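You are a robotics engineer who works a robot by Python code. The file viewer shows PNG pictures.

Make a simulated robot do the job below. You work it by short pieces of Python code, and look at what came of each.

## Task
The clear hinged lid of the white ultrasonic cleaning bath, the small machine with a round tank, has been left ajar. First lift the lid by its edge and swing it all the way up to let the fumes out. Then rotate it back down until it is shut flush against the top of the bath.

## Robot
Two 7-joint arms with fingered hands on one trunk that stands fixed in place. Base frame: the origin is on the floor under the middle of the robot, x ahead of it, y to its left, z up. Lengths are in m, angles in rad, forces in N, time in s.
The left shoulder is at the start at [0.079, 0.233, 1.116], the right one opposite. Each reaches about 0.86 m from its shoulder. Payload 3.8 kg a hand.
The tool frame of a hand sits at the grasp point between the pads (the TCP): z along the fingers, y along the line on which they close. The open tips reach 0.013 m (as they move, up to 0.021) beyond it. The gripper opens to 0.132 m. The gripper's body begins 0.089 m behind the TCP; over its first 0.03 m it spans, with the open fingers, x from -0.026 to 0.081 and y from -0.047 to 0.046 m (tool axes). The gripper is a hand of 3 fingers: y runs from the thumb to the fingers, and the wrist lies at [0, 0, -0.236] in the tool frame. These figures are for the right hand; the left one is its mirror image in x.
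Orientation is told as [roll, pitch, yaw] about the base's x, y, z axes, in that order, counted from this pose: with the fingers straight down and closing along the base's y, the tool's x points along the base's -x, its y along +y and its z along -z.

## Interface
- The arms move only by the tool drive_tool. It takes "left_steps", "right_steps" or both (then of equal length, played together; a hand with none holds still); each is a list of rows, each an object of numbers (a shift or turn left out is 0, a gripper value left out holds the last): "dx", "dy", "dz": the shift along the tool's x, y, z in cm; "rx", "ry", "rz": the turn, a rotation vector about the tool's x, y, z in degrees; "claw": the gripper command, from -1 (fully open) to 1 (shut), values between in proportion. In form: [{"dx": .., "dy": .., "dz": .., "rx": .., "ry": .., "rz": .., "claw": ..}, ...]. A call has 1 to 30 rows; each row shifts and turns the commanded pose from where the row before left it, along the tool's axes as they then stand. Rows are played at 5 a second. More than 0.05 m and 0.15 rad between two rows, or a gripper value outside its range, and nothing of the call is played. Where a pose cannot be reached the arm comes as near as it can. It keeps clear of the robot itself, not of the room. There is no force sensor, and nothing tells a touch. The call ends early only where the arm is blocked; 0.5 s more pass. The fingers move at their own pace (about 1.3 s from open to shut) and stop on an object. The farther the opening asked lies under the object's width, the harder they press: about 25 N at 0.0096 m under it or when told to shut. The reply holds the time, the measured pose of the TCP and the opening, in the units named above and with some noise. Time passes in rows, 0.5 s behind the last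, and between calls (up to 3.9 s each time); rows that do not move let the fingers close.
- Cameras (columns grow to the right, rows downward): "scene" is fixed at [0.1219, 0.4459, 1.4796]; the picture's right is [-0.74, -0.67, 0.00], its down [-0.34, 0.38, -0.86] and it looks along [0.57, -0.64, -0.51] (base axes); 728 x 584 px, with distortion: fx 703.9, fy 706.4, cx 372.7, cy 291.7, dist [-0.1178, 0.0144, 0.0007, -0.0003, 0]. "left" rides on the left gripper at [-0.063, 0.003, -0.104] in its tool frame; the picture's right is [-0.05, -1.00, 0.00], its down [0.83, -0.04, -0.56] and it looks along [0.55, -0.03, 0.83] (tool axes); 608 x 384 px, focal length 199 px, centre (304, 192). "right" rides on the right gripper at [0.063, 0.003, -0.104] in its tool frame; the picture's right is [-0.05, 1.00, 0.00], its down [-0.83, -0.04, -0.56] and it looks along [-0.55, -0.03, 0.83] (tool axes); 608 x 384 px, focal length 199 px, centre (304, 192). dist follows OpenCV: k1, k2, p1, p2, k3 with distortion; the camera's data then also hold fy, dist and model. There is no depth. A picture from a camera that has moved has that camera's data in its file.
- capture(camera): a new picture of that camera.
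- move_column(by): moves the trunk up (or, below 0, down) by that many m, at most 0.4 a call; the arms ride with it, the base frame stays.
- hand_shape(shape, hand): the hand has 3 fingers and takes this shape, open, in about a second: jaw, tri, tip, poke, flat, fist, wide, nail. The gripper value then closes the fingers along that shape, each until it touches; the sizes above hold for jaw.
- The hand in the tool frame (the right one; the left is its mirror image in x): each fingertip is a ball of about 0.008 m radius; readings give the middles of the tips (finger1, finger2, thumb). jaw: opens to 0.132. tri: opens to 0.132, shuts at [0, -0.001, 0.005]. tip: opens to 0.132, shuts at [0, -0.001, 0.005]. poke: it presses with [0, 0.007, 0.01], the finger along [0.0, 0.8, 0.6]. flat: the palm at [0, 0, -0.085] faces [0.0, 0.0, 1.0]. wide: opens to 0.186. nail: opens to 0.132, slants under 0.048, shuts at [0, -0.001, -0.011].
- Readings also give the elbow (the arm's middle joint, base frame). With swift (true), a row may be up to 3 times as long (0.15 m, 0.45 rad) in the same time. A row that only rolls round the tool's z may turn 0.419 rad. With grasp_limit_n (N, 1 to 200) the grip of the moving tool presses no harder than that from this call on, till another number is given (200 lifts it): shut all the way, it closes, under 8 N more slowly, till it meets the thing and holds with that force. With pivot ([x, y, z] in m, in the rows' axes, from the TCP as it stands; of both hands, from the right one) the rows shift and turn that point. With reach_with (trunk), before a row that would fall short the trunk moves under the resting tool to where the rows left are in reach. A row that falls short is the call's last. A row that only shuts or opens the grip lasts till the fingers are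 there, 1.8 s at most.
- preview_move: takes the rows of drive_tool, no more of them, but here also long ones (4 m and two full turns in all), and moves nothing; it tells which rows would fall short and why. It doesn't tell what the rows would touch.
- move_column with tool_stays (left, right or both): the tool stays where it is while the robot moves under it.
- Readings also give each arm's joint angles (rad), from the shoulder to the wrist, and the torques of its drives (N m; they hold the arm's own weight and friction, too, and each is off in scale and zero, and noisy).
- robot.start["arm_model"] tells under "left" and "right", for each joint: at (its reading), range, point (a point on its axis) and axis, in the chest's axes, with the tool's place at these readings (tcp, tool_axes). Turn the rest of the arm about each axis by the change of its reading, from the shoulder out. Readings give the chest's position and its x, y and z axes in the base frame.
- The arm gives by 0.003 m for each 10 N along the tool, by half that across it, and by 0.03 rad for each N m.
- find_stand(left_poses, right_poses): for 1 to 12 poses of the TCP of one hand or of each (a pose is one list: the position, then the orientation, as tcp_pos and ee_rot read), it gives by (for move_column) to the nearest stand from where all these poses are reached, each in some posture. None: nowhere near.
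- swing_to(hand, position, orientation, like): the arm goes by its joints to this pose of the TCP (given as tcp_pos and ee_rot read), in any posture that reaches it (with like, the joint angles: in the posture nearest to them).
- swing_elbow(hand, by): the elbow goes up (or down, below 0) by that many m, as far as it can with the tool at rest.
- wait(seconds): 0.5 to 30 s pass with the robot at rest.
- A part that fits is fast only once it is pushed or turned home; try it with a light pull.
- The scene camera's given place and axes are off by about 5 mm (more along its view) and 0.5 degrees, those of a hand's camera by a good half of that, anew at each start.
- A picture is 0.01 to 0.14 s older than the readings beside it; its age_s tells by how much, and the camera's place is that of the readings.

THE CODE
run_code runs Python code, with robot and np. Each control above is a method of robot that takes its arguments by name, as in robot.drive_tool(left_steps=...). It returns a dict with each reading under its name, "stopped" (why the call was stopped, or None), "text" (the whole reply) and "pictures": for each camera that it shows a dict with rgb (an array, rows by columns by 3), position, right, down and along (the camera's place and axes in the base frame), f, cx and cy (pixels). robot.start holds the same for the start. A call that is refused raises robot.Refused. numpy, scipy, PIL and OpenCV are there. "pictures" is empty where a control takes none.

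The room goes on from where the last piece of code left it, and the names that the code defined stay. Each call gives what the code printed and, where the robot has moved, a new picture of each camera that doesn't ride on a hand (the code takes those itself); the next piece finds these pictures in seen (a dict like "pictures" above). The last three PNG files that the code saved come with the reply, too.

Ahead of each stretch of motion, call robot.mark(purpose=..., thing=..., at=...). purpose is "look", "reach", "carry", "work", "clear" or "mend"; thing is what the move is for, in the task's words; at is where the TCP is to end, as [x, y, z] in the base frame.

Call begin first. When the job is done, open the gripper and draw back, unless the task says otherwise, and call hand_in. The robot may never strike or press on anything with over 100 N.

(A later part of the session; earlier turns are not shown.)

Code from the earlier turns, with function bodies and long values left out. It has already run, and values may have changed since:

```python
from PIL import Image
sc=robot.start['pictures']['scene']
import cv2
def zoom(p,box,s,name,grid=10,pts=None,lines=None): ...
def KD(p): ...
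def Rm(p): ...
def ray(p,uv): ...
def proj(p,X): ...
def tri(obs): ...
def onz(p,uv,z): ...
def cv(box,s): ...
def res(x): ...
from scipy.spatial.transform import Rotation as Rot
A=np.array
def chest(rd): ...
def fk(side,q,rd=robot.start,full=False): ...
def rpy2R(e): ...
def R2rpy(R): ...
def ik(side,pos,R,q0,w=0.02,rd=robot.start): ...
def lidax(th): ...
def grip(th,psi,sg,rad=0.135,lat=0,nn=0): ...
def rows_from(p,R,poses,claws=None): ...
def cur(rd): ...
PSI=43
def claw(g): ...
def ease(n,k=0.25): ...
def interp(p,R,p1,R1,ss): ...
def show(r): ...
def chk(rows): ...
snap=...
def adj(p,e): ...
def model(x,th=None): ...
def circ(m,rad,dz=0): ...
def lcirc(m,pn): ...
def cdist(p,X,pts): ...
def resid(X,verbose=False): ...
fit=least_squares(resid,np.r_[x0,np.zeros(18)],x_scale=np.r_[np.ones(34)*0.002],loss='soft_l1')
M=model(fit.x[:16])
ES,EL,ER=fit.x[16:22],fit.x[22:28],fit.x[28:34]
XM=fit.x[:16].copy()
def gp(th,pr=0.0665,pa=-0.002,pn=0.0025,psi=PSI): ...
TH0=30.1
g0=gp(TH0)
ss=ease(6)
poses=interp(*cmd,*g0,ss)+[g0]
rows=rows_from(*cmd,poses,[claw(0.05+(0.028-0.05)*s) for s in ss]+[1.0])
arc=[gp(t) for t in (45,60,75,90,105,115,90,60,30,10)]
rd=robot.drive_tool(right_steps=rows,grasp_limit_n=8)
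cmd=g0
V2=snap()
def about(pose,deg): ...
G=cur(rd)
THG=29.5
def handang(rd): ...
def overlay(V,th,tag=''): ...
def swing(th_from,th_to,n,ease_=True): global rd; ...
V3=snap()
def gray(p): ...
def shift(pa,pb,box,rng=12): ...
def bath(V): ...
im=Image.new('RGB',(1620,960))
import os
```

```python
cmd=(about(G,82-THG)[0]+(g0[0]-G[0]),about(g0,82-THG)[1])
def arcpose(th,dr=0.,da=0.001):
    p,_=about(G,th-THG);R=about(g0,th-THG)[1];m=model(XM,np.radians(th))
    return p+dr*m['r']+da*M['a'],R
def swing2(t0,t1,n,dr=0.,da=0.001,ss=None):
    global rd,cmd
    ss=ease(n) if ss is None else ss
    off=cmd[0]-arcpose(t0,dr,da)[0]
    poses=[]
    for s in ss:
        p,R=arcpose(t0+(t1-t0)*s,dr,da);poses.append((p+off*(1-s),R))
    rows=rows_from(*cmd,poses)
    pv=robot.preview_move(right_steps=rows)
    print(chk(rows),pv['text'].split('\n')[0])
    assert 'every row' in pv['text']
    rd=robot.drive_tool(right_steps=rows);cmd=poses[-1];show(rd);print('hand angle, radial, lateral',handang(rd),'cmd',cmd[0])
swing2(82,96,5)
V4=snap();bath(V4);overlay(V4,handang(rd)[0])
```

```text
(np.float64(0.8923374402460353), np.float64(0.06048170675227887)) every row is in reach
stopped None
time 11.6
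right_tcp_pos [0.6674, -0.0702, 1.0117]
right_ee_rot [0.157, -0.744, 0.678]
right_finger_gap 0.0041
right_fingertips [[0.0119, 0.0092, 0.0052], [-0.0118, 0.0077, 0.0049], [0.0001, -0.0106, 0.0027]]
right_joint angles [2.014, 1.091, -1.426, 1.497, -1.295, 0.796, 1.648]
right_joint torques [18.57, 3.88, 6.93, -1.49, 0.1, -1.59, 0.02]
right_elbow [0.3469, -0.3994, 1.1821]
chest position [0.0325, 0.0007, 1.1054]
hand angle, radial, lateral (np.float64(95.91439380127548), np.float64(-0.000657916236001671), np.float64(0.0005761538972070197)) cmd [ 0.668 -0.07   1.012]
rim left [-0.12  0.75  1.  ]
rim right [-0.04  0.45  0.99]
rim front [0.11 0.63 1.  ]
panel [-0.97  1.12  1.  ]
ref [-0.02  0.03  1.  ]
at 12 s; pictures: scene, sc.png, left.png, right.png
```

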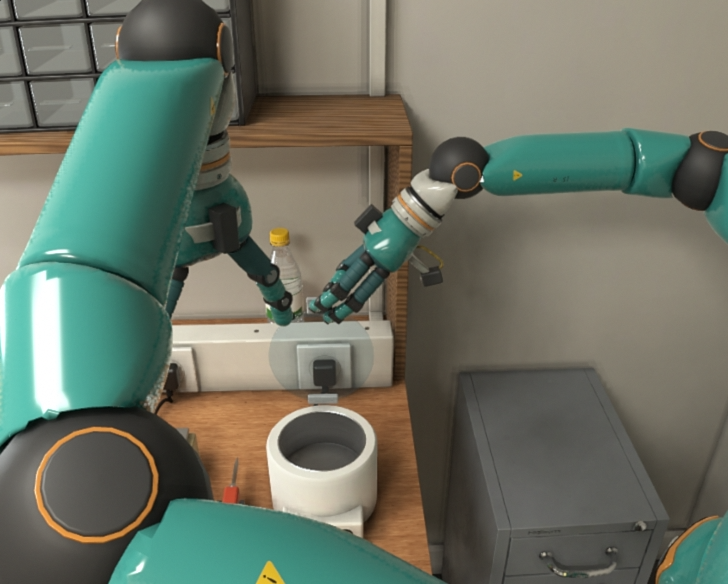

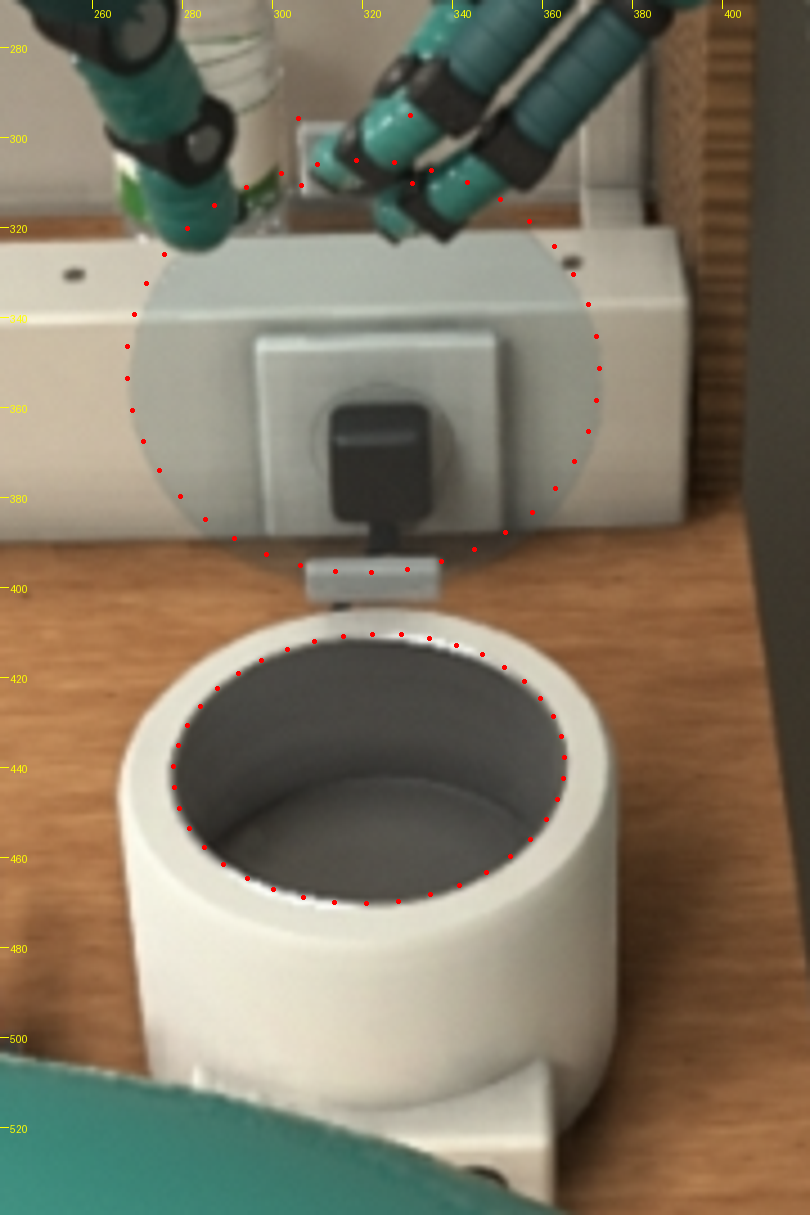

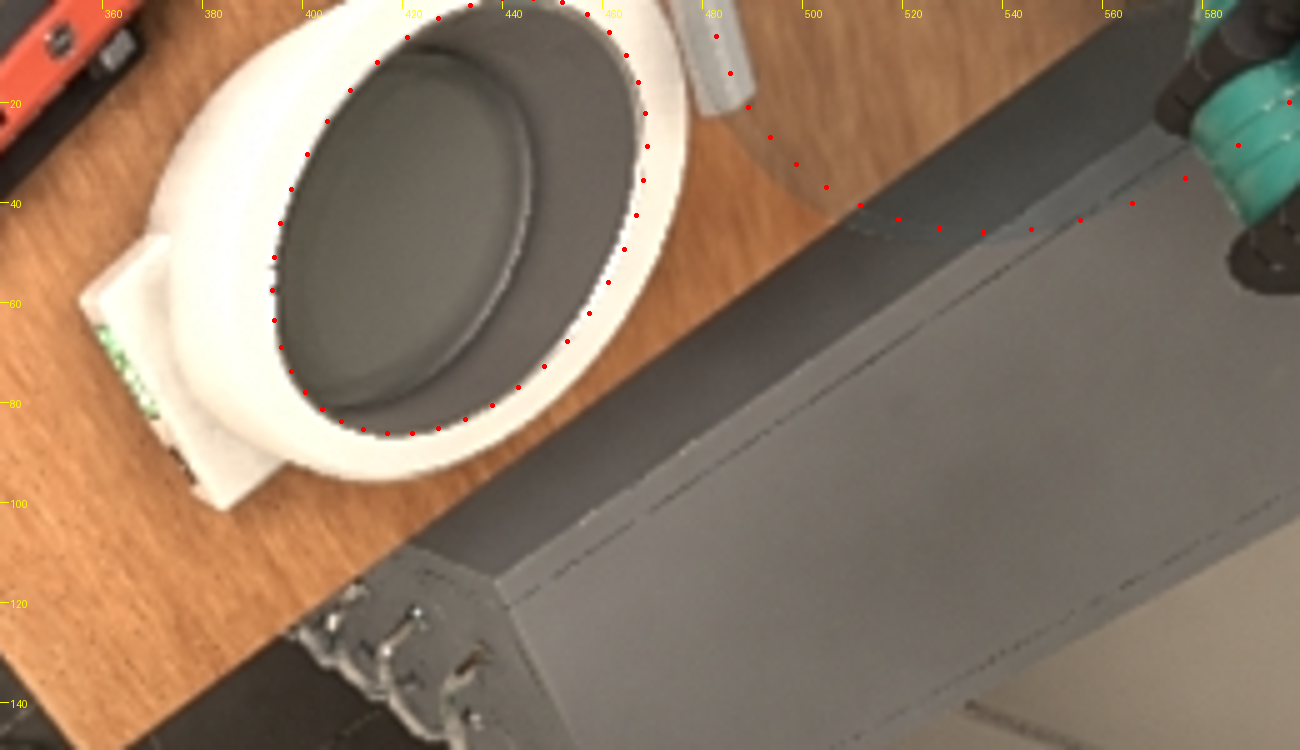

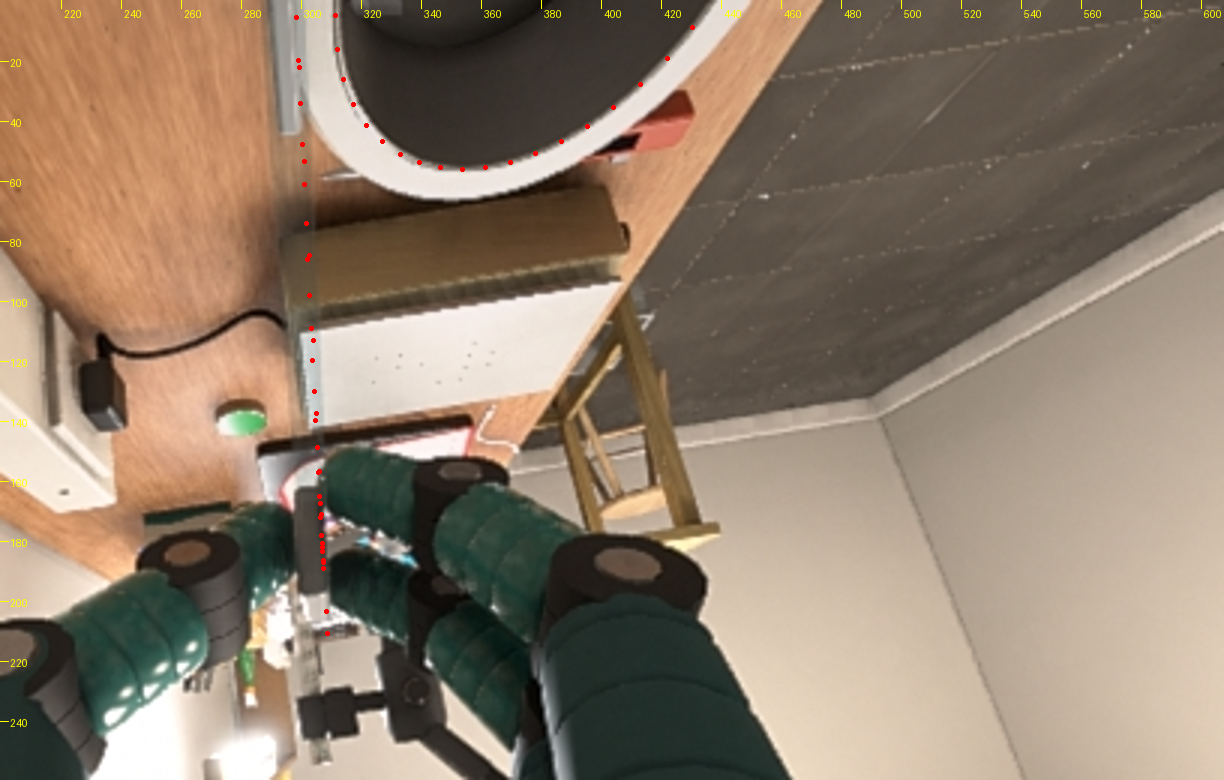

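```python
corner=A([0.6995,-0.2746,1.165])
for t in (96,104,110,115,120):
    p,R=arcpose(t);w=p-0.236*R[:,2];d=w-corner
    print(t,w,'front of shelf',d@M['f'],'lateral',d@M['a'],'z',d[2])
swing2(96,104,3)
V5=snap();bath(V5);overlay(V5,handang(rd)[0])
```

```text
96 [ 0.567 -0.197  1.184] front of shelf 0.14778227375916342 lateral -0.03958537348454169 z 0.018796775321781478
104 [ 0.598 -0.228  1.177] front of shelf 0.1046521736251415 lateral -0.03958537348454171 z 0.011578436124063174
110 [ 0.62  -0.25   1.167] front of shelf 0.0731943025683054 lateral -0.03958537348454174 z 0.002259545226985127
115 [ 0.638 -0.268  1.157] front of shelf 0.04784087155788029 lateral -0.039585373484541775 z -0.007984461705250467
120 [ 0.655 -0.286  1.145] front of shelf 0.02347674203975085 lateral -0.039585373484541775 z -0.02039918420927367
(np.float64(0.7975666711284372), np.float64(0.05660527303765417)) every row is in reach
stopped None
time 12.6
right_tcp_pos [0.681, -0.0853, 1.0083]
right_ee_rot [0.343, -0.722, 0.556]
right_finger_gap 0.0041
right_fingertips [[0.0119, 0.0092, 0.0052], [-0.0118, 0.0077, 0.0049], [0.0001, -0.0106, 0.0027]]
right_joint angles [1.936, 1.063, -1.339, 1.335, -1.105, 0.871, 1.477]
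right_joint torques [17.9, 4.32, 6.36, -0.88, 0.34, -1.18, -0.03]
right_elbow [0.352, -0.4005, 1.1639]
chest position [0.0322, 0.0007, 1.1054]
hand angle, radial, lateral (np.float64(104.34099661073498), np.float64(-0.0010993561993270229), np.float64(-0.00037644112415794145)) cmd [ 0.682 -0.084  1.01 ]
rim left [-0.24  0.75  1.  ]
rim right [-0.18  0.27  0.99]
rim front [0.   0.58 1.  ]
panel [-0.93  1.05  1.  ]
ref [-0.06  0.03  0.99]
at 13 s; pictures: scene, sc.png, left.png, right.png
```

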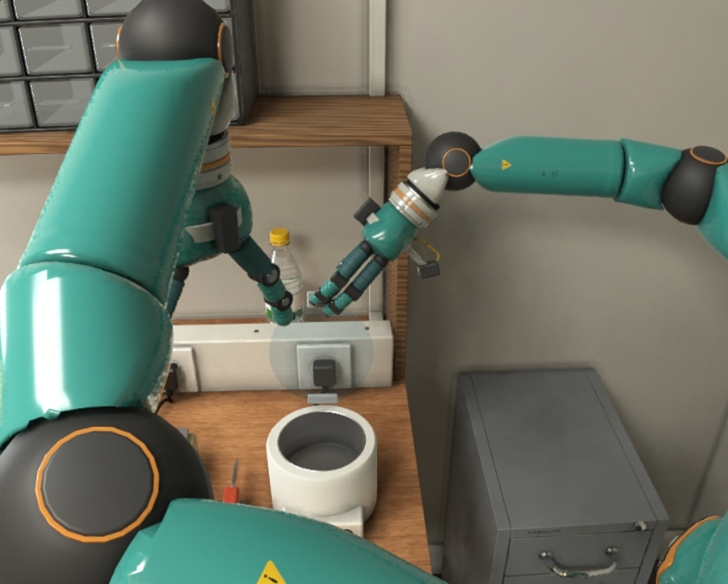

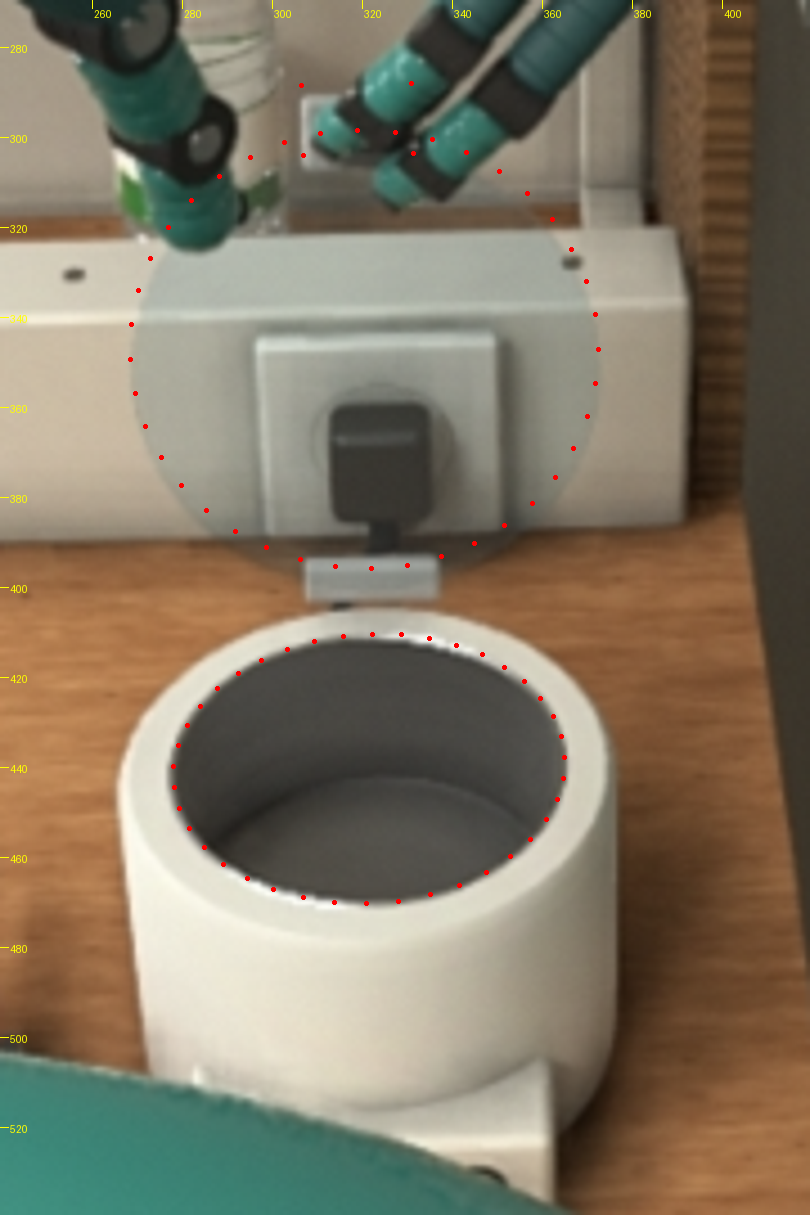

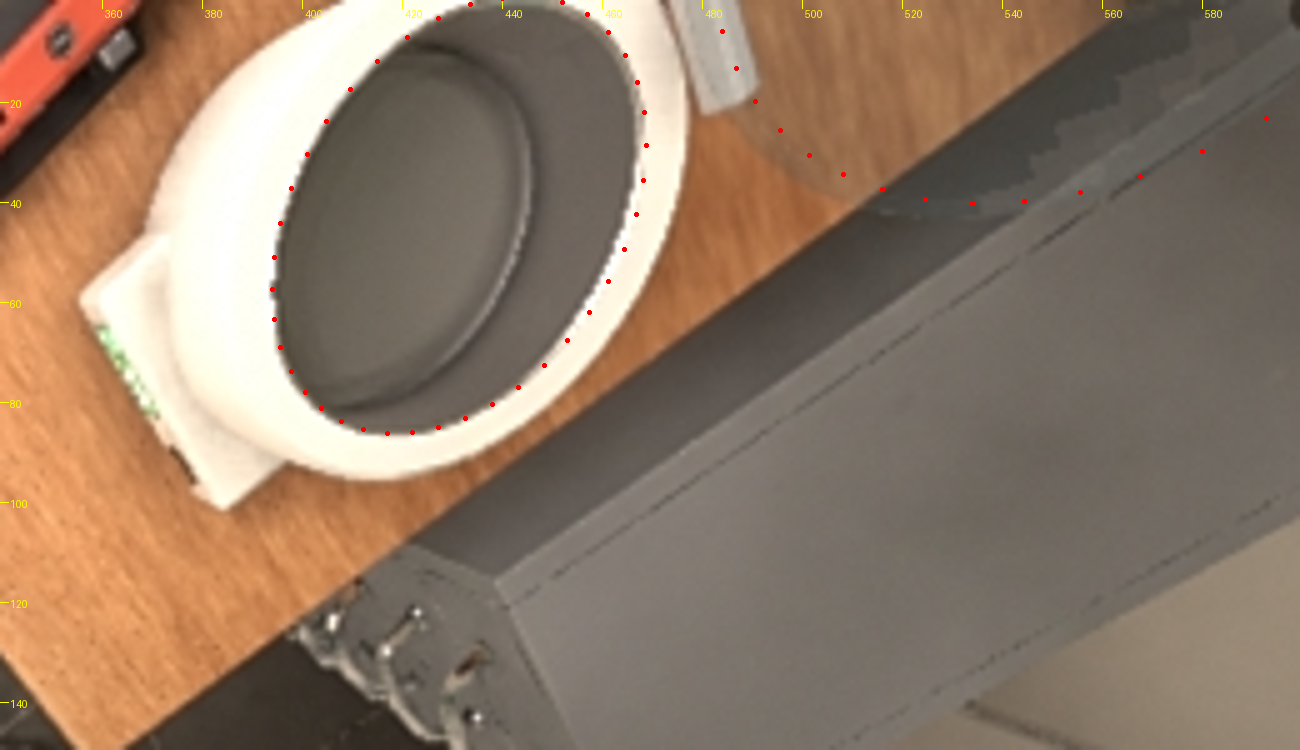

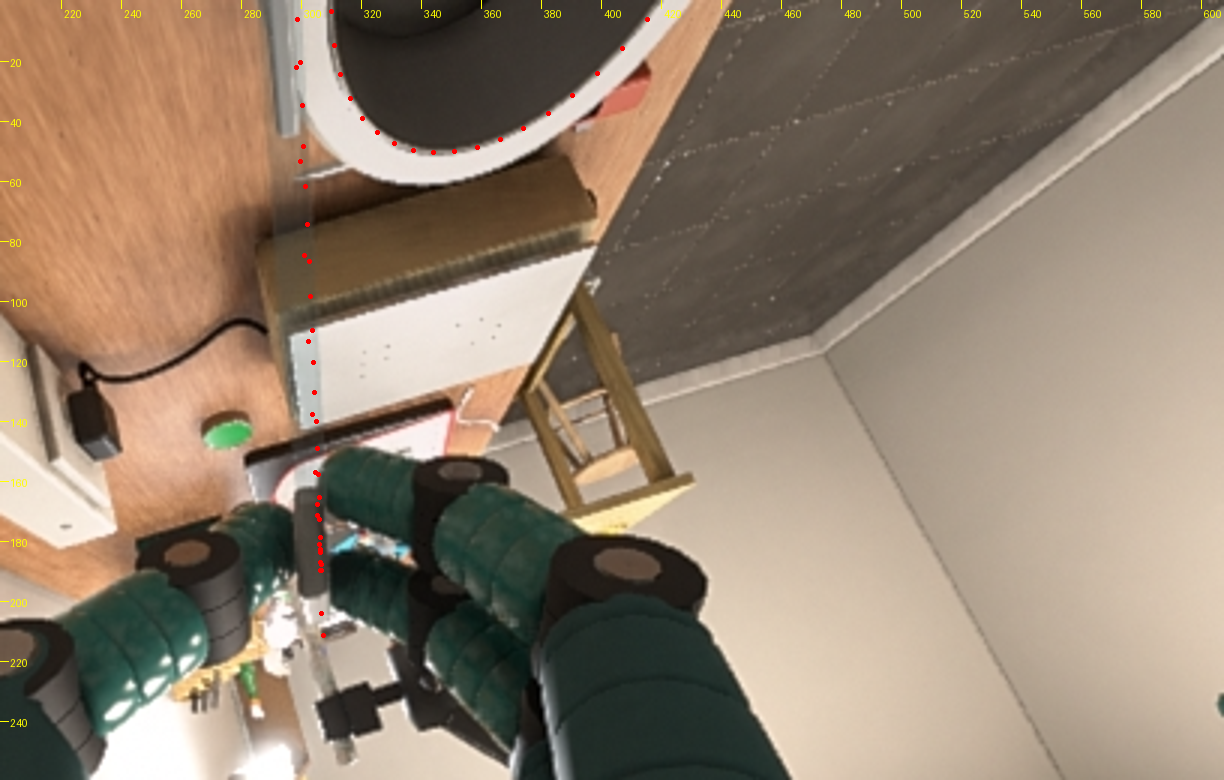

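```python
swing2(104,111,3,dr=-0.0005)
V6=snap();bath(V6);overlay(V6,handang(rd)[0])
```

```text
(np.float64(0.6962957326962206), np.float64(0.04952961390794689)) every row is in reach
stopped None
time 13.4
right_tcp_pos [0.6915, -0.0926, 1.0051]
right_ee_rot [0.498, -0.688, 0.455]
right_finger_gap 0.004
right_fingertips [[0.0119, 0.0092, 0.0052], [-0.0116, 0.0096, 0.0052], [-0.0001, -0.0102, 0.0029]]
right_joint angles [1.881, 1.023, -1.272, 1.185, -0.974, 0.956, 1.368]
right_joint torques [15.72, 4.87, 4.15, -0.82, -0.12, -0.51, 0.03]
right_elbow [0.3592, -0.3924, 1.1479]
chest position [0.0307, 0.0004, 1.107]
hand angle, radial, lateral (np.float64(109.655497862462), np.float64(-0.0009009289536837384), np.float64(0.001953282164969423)) cmd [ 0.693 -0.096  1.004]
rim left [ 0.14 -3.75  1.  ]
rim right [-0.3  -4.21  0.99]
rim front [-0.58 -4.63  0.99]
panel [-0.23 -3.16  0.99]
ref [-0.08  0.03  0.99]
at 13 s; pictures: scene, sc.png, left.png, right.png
```

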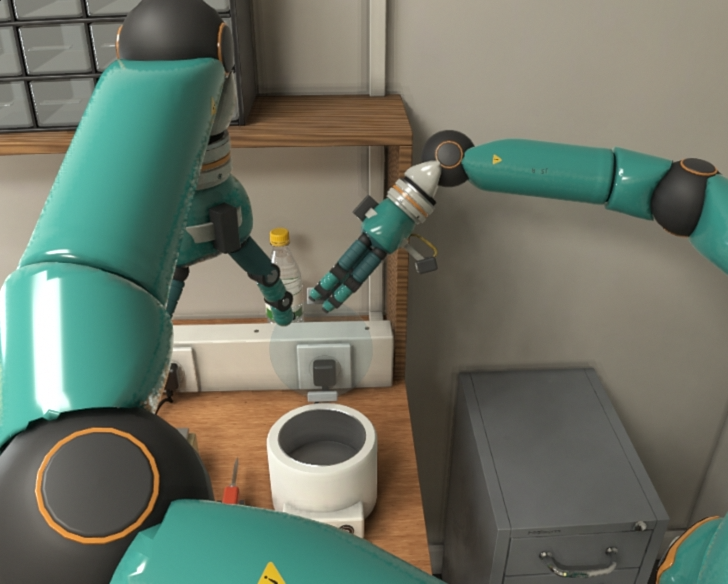

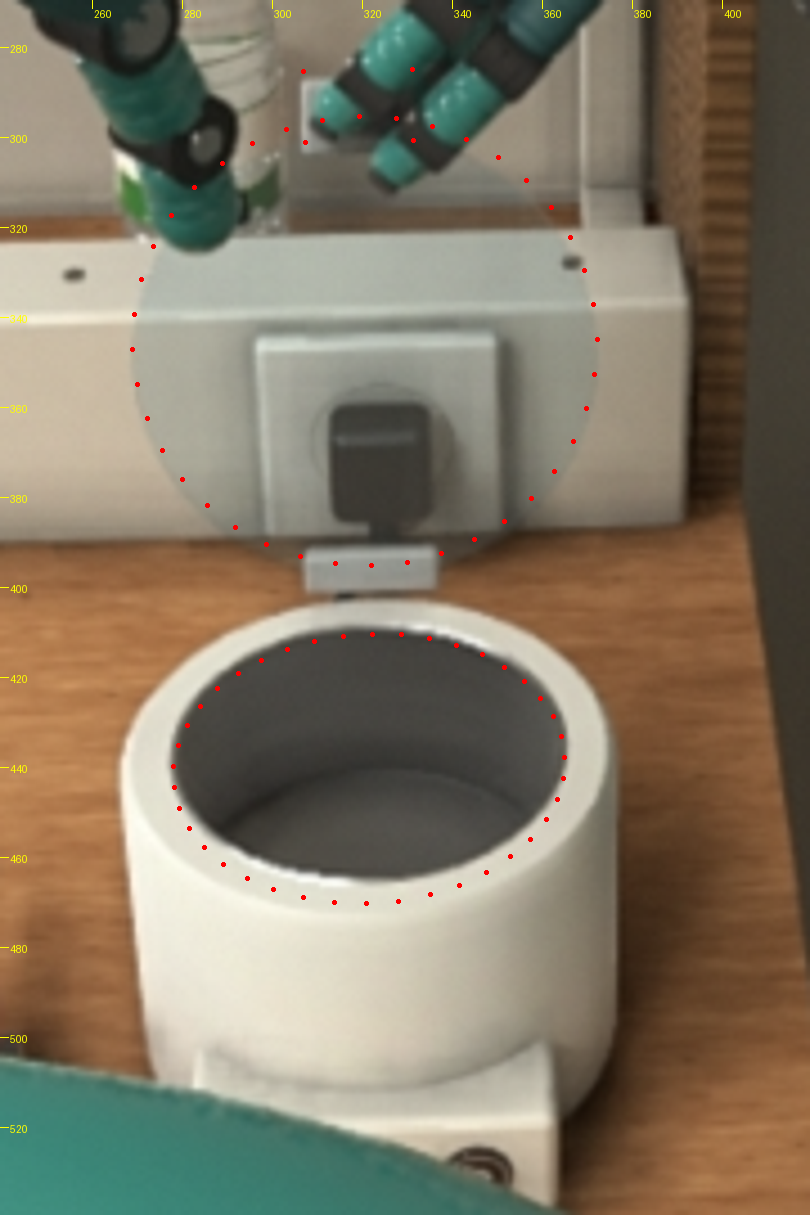

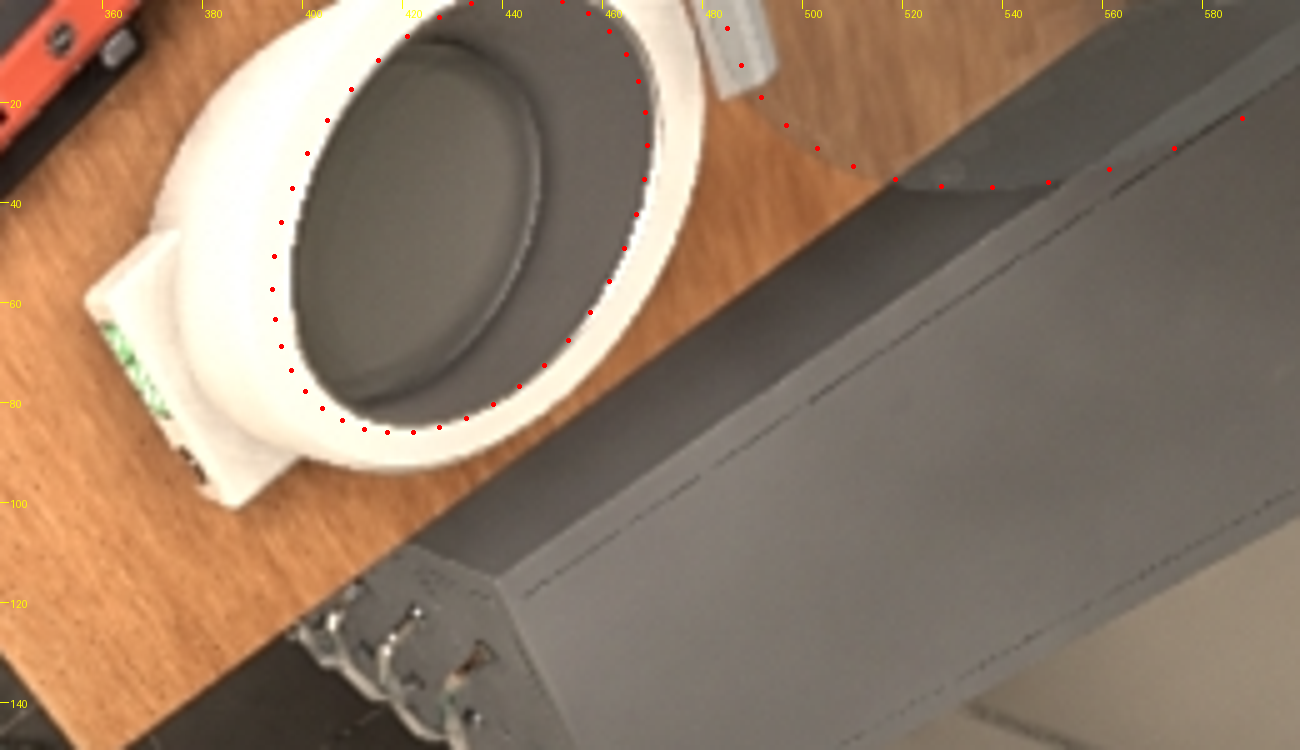

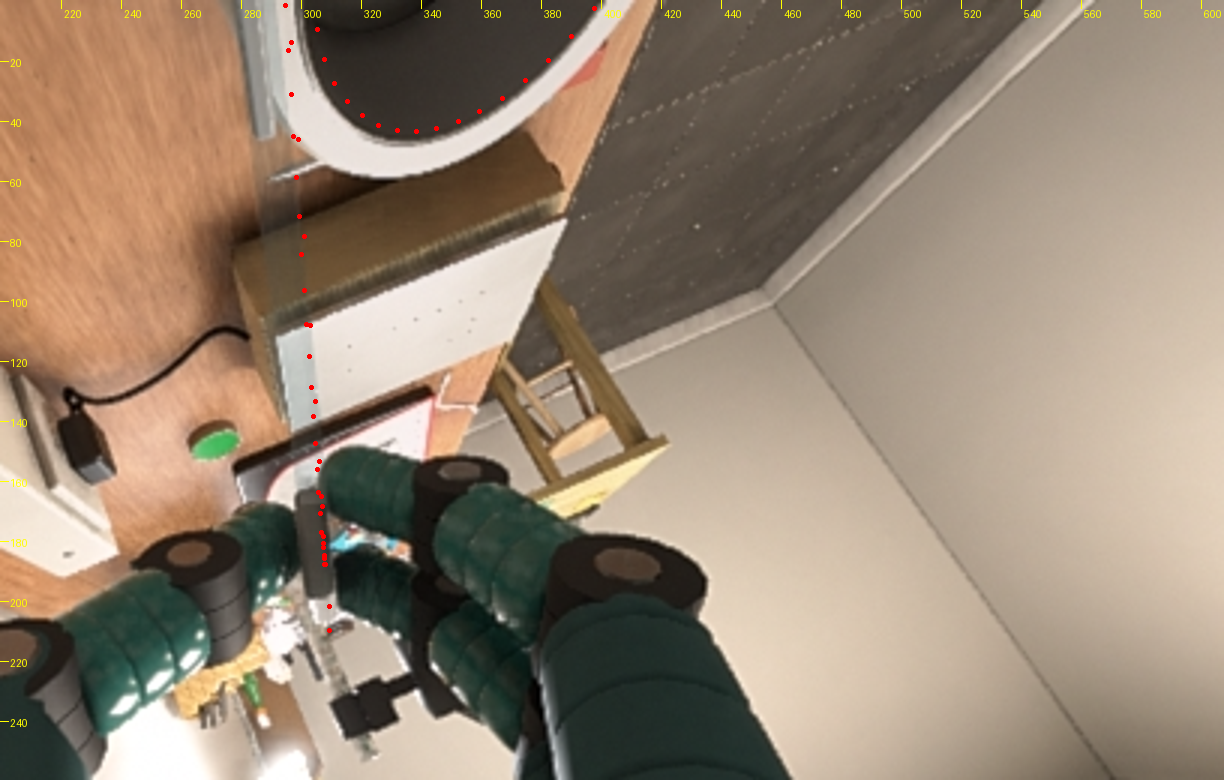

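```python
robot.mark(purpose='work',thing='rotate the clear lid back down until it is shut',at=[float(v) for v in arcpose(0)[0]])
swing2(111,38,18,dr=-0.0005,da=0.001)
V7=snap();bath(V7);overlay(V7,handang(rd)[0])
```

```text
(np.float64(1.238180039775966), np.float64(0.0882062552738678)) every row is in reach
stopped None
time 17.4
right_tcp_pos [0.5794, 0.0205, 0.9565]
right_ee_rot [-1.043, -0.441, 1.415]
right_finger_gap 0.0041
right_fingertips [[0.0119, 0.0092, 0.0052], [-0.0118, 0.0087, 0.0055], [0.0, -0.0117, 0.0026]]
right_joint angles [2.243, 0.658, -1.824, 2.03, -2.559, 1.415, 2.578]
right_joint torques [13.5, 4.36, 3.45, -0.98, -0.12, 1.2, 0.08]
right_elbow [0.3887, -0.2618, 1.2089]
chest position [0.0324, 0.0002, 1.1054]
hand angle, radial, lateral (np.float64(37.885754527333326), np.float64(0.0030524640823729465), np.float64(0.0018125431646952594)) cmd [0.581 0.018 0.955]
rim left [-0.71  0.98  1.  ]
rim right [ 3.23 -1.76  0.71]
rim front [-0.69  1.08  1.  ]
panel [-0.22  1.21  1.  ]
ref [0.03 0.03 1.  ]
at 17 s; pictures: scene, sc.png, left.png, right.png
```

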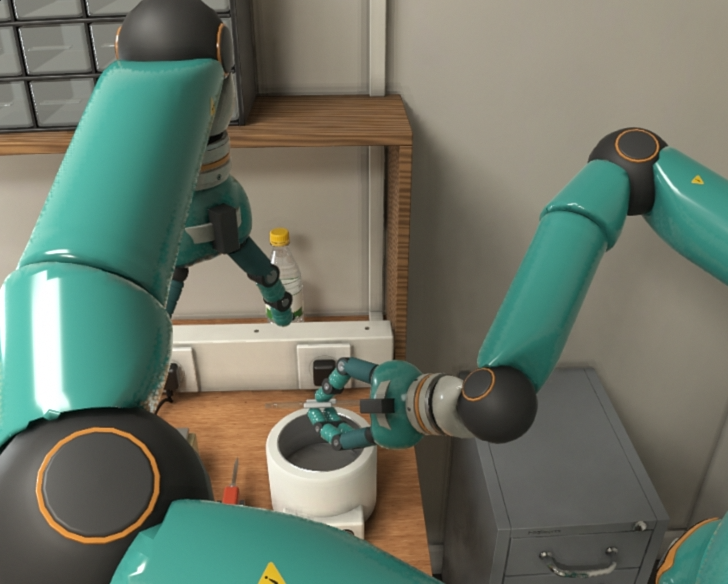

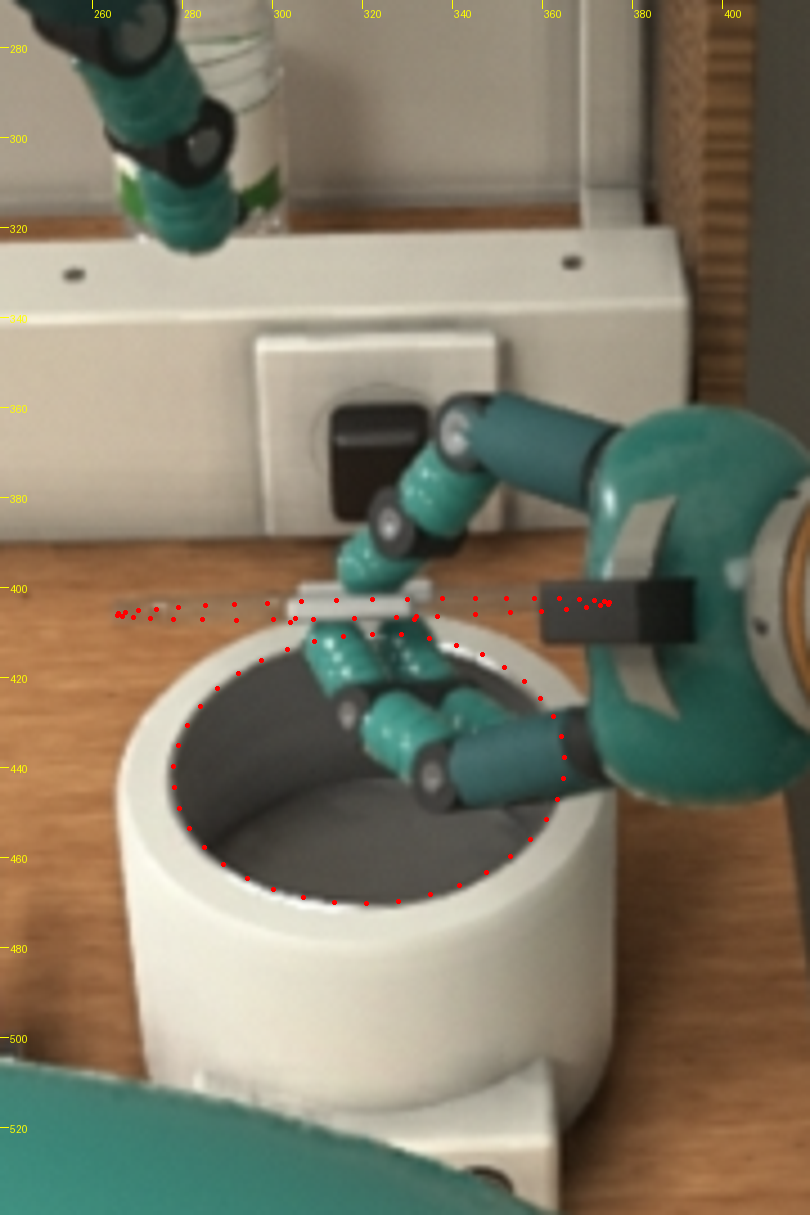

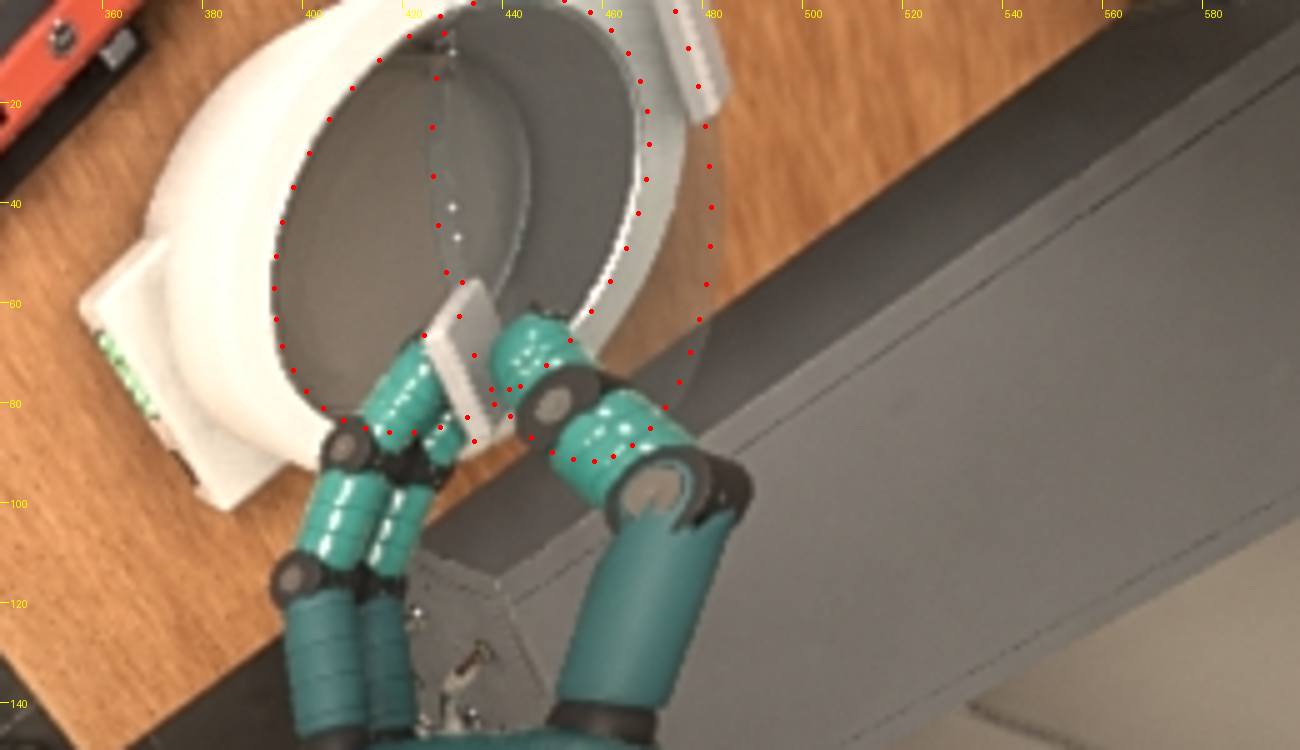

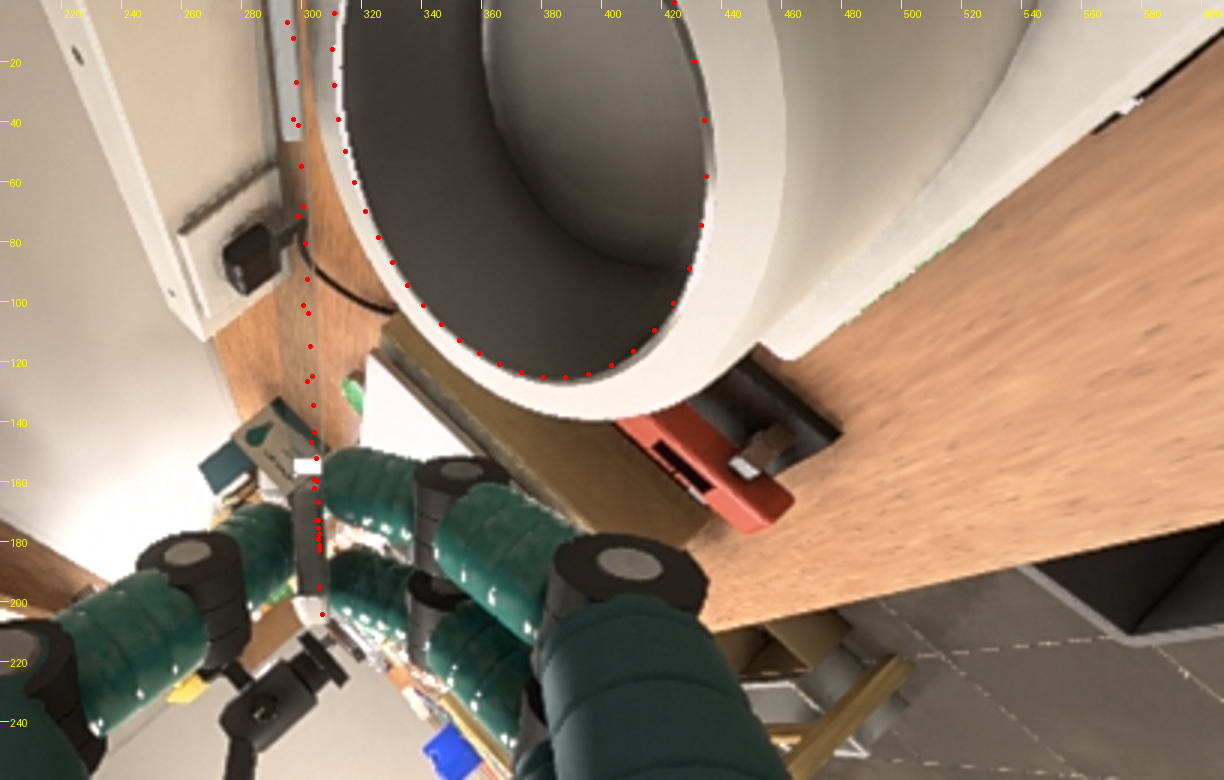

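```python
XM2=XM.copy();XM2[:2]+=(0.002*M['f']+0.0007*M['a'])[:2]
M2=model(XM2)
def intool(uv,x):
    o=A([0.063,0.003,-0.104]);d=(uv[0]/2-304)/199.2*A([-0.05,1,0])+(uv[1]/2-192)/199.2*A([-0.83,-0.04,-0.56])+A([-0.55,-0.03,0.83])
    return o+d*(x-o[0])/d[0]
J={'f47':[intool((787,314),0.021),intool((910,386),0.022)],'f5':[intool((708,313),0.021),intool((820,375),0.022)],
   't47':[intool((465,373),0.011),intool((330,452),0.012)],'t5':[intool((522,369),0.011),intool((392,436),0.012)]}
print(J)
def balls(g):
    s=(g-0.005)/0.042;out=[]
    for x in (0.012,-0.012):
        pts=[A([x,0.008+g/2,0.005])]+[np.r_[x,(J['f5'][k]*(1-s)+J['f47'][k]*s)[1:]] for k in (0,1)]
        out+=[(pts[0],0.0085),(pts[1],0.012),(pts[2],0.014),((pts[1]+pts[2])/2,0.011)]
    return out
def dbody(P_):
    d=P_-M2['C'];rr=np.hypot(d[0],d[1])-M2['ro'];zz=d[2]
    db=np.hypot(max(rr,0),max(zz,0))
    q=A([max(d@M2['f']-0.082,0),max(abs(d@M2['a'])-0.052,0),max(P_[2]-0.803,0)])
    return min(db,np.linalg.norm(q))
Rh=cmd[1]
pc,Rc_=cur(rd);th_tip=pc+Rc_@A(rd['right_fingertips'][2]);m=model(XM2,np.radians(38));d=th_tip-m['lid'](0,0,0)
print('thumb in lid frame',d@m['r'],d@m['a'],d@m['n'])
def endpose(th,g,pr,pa=-0.001,pn=0.0135):
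    m=model(XM2,np.radians(th))
    return m['lid'](pr,pa,pn)-Rh@A([0,-(0.0085+g/2),0.004]),Rh
plan=[(36.5,0.010,0.0645),(34,0.018,0.0655),(30.5,0.027,0.067),(26.5,0.035,0.0685),(22.5,0.041,0.070),(18.5,0.044,0.0705),(14.5,0.044,0.0705),(11,0.044,0.0705),(8,0.044,0.070),(5.5,0.044,0.070),(4,0.044,0.070)]
for th,g,pr in plan+[(0,0.044,0.07),(-1.5,0.044,0.07)]:
    p,R=endpose(th,g,pr)
    print(th,g,p,np.round([dbody(p+R@b)-r for b,r in balls(g)],3))
poses=[endpose(*w) for w in plan]
rows=rows_from(*cmd,poses,[claw(w[1]) for w in plan]);print(chk(rows),cmd[0])
print(robot.preview_move(right_steps=rows+rows_from(*poses[-1],[endpose(-1.5,0.044,0.07)]))['text'])
```

```text
{'f47': [array([ 0.021,  0.045, -0.013]), array([ 0.022,  0.053, -0.047])], 'f5': [array([ 0.021,  0.026, -0.01 ]), array([ 0.022,  0.04 , -0.042])], 't47': [array([ 0.011, -0.037, -0.018]), array([ 0.012, -0.054, -0.047])], 't5': [array([ 0.011, -0.022, -0.017]), array([ 0.012, -0.044, -0.043])]}
thumb in lid frame 0.06710927557124956 -0.005221463037616549 0.015020534709088729
36.5 0.01 [0.58  0.025 0.95 ] [0.059 0.051 0.059 0.055 0.07  0.061 0.071 0.067]
34 0.018 [0.575 0.03  0.943] [0.049 0.041 0.055 0.049 0.059 0.053 0.068 0.061]
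30.5 0.027 [0.568 0.036 0.933] [0.036 0.032 0.053 0.043 0.047 0.045 0.066 0.057]
26.5 0.035 [0.562 0.043 0.922] [0.023 0.027 0.054 0.042 0.037 0.042 0.066 0.055]
22.5 0.041 [0.557 0.048 0.912] [0.016 0.028 0.057 0.045 0.032 0.042 0.069 0.057]
18.5 0.044 [0.553 0.052 0.902] [0.016 0.032 0.061 0.048 0.031 0.044 0.071 0.059]
14.5 0.044 [0.551 0.054 0.892] [0.018 0.035 0.063 0.051 0.032 0.046 0.072 0.061]
11 0.044 [0.549 0.056 0.884] [0.021 0.037 0.065 0.053 0.033 0.048 0.073 0.062]
8 0.044 [0.548 0.057 0.876] [0.022 0.038 0.063 0.054 0.035 0.049 0.074 0.063]
5.5 0.044 [0.547 0.058 0.87 ] [0.023 0.037 0.06  0.05  0.036 0.05  0.075 0.064]
4 0.044 [0.547 0.058 0.866] [0.023 0.035 0.058 0.049 0.036 0.051 0.075 0.065]
0 0.044 [0.547 0.058 0.856] [0.021 0.03  0.054 0.044 0.037 0.046 0.07  0.06 ]
-1.5 0.044 [0.546 0.059 0.852] [0.018 0.029 0.053 0.043 0.034 0.045 0.069 0.059]
(np.float64(1.4027795899287325), np.float64(0.0)) [0.581 0.018 0.955]
every row is in reach
right fingertips at the last pose, as now bent (base frame): [[0.544, 0.052, 0.838], [0.548, 0.073, 0.849], [0.553, 0.054, 0.859]]
at 17 s; pictures: scene
```

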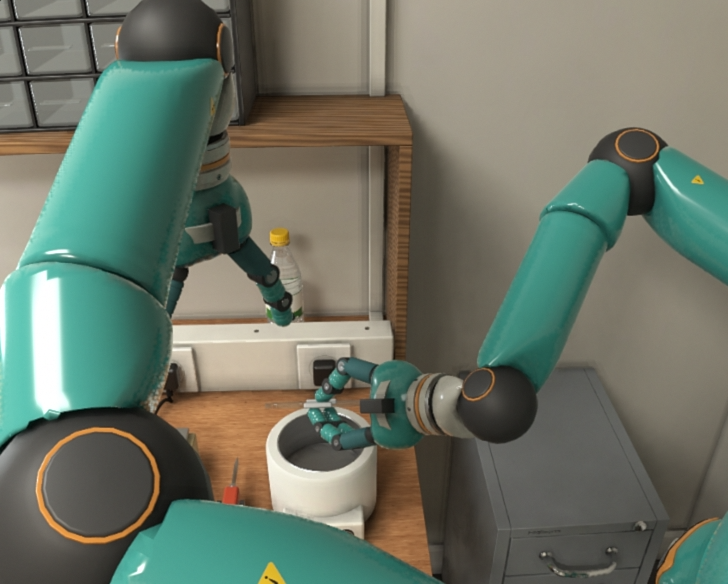

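```python
pas=np.linspace(-0.005,-0.002,len(plan))
poses=[endpose(*w,pa=pa) for w,pa in zip(plan,pas)]
rows=rows_from(*cmd,poses,[claw(w[1]) for w in plan])
robot.mark(purpose='work',thing='rotate the clear lid back down until it is shut',at=[float(v) for v in endpose(0,0.044,0.07,pa=-0.002)[0]])
rd=robot.drive_tool(right_steps=rows);cmd=poses[-1];show(rd);print(cmd[0])
XM=XM2
def thumbinfo(rd):
    pc,Rc_=cur(rd);t=pc+Rc_@A(rd['right_fingertips'][2]);d=t-M2['C']
    print('thumb f,a,z over rim',d@M2['f'],d@M2['a'],d[2]);return d
d=thumbinfo(rd)
V8=snap();bath(V8);overlay(V8,np.degrees((d[2]-0.0135)/0.143))
zoom(V8['right'],(0,0,608,384),2,'right.png',grid=50)
```

```text
stopped None
time 19.9
right_tcp_pos [0.5452, 0.0571, 0.8675]
right_ee_rot [-1.038, -0.439, 1.406]
right_finger_gap 0.0448
right_fingertips [[0.0115, 0.0302, 0.0052], [-0.0121, 0.0299, 0.0057], [-0.0002, -0.0305, 0.0041]]
right_joint angles [2.077, 0.422, -1.887, 1.925, -2.683, 1.531, 2.712]
right_joint torques [14.89, 3.22, 4.36, 0.15, -0.69, 0.46, -0.01]
right_elbow [0.3979, -0.2024, 1.1401]
chest position [0.0312, 0.0002, 1.1079]
[0.546 0.057 0.866]
thumb f,a,z over rim 0.06997001911489102 -0.002634986832045683 0.02472384030609065
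rim left [-1.06  1.11  0.98]
rim right [-0.48 -0.13  0.63]
rim front [1.65 2.1  0.78]
panel [-0.53 -0.05  0.85]
ref [0.03 0.02 1.  ]
at 20 s; pictures: scene, sc.png, left.png, right.png
```

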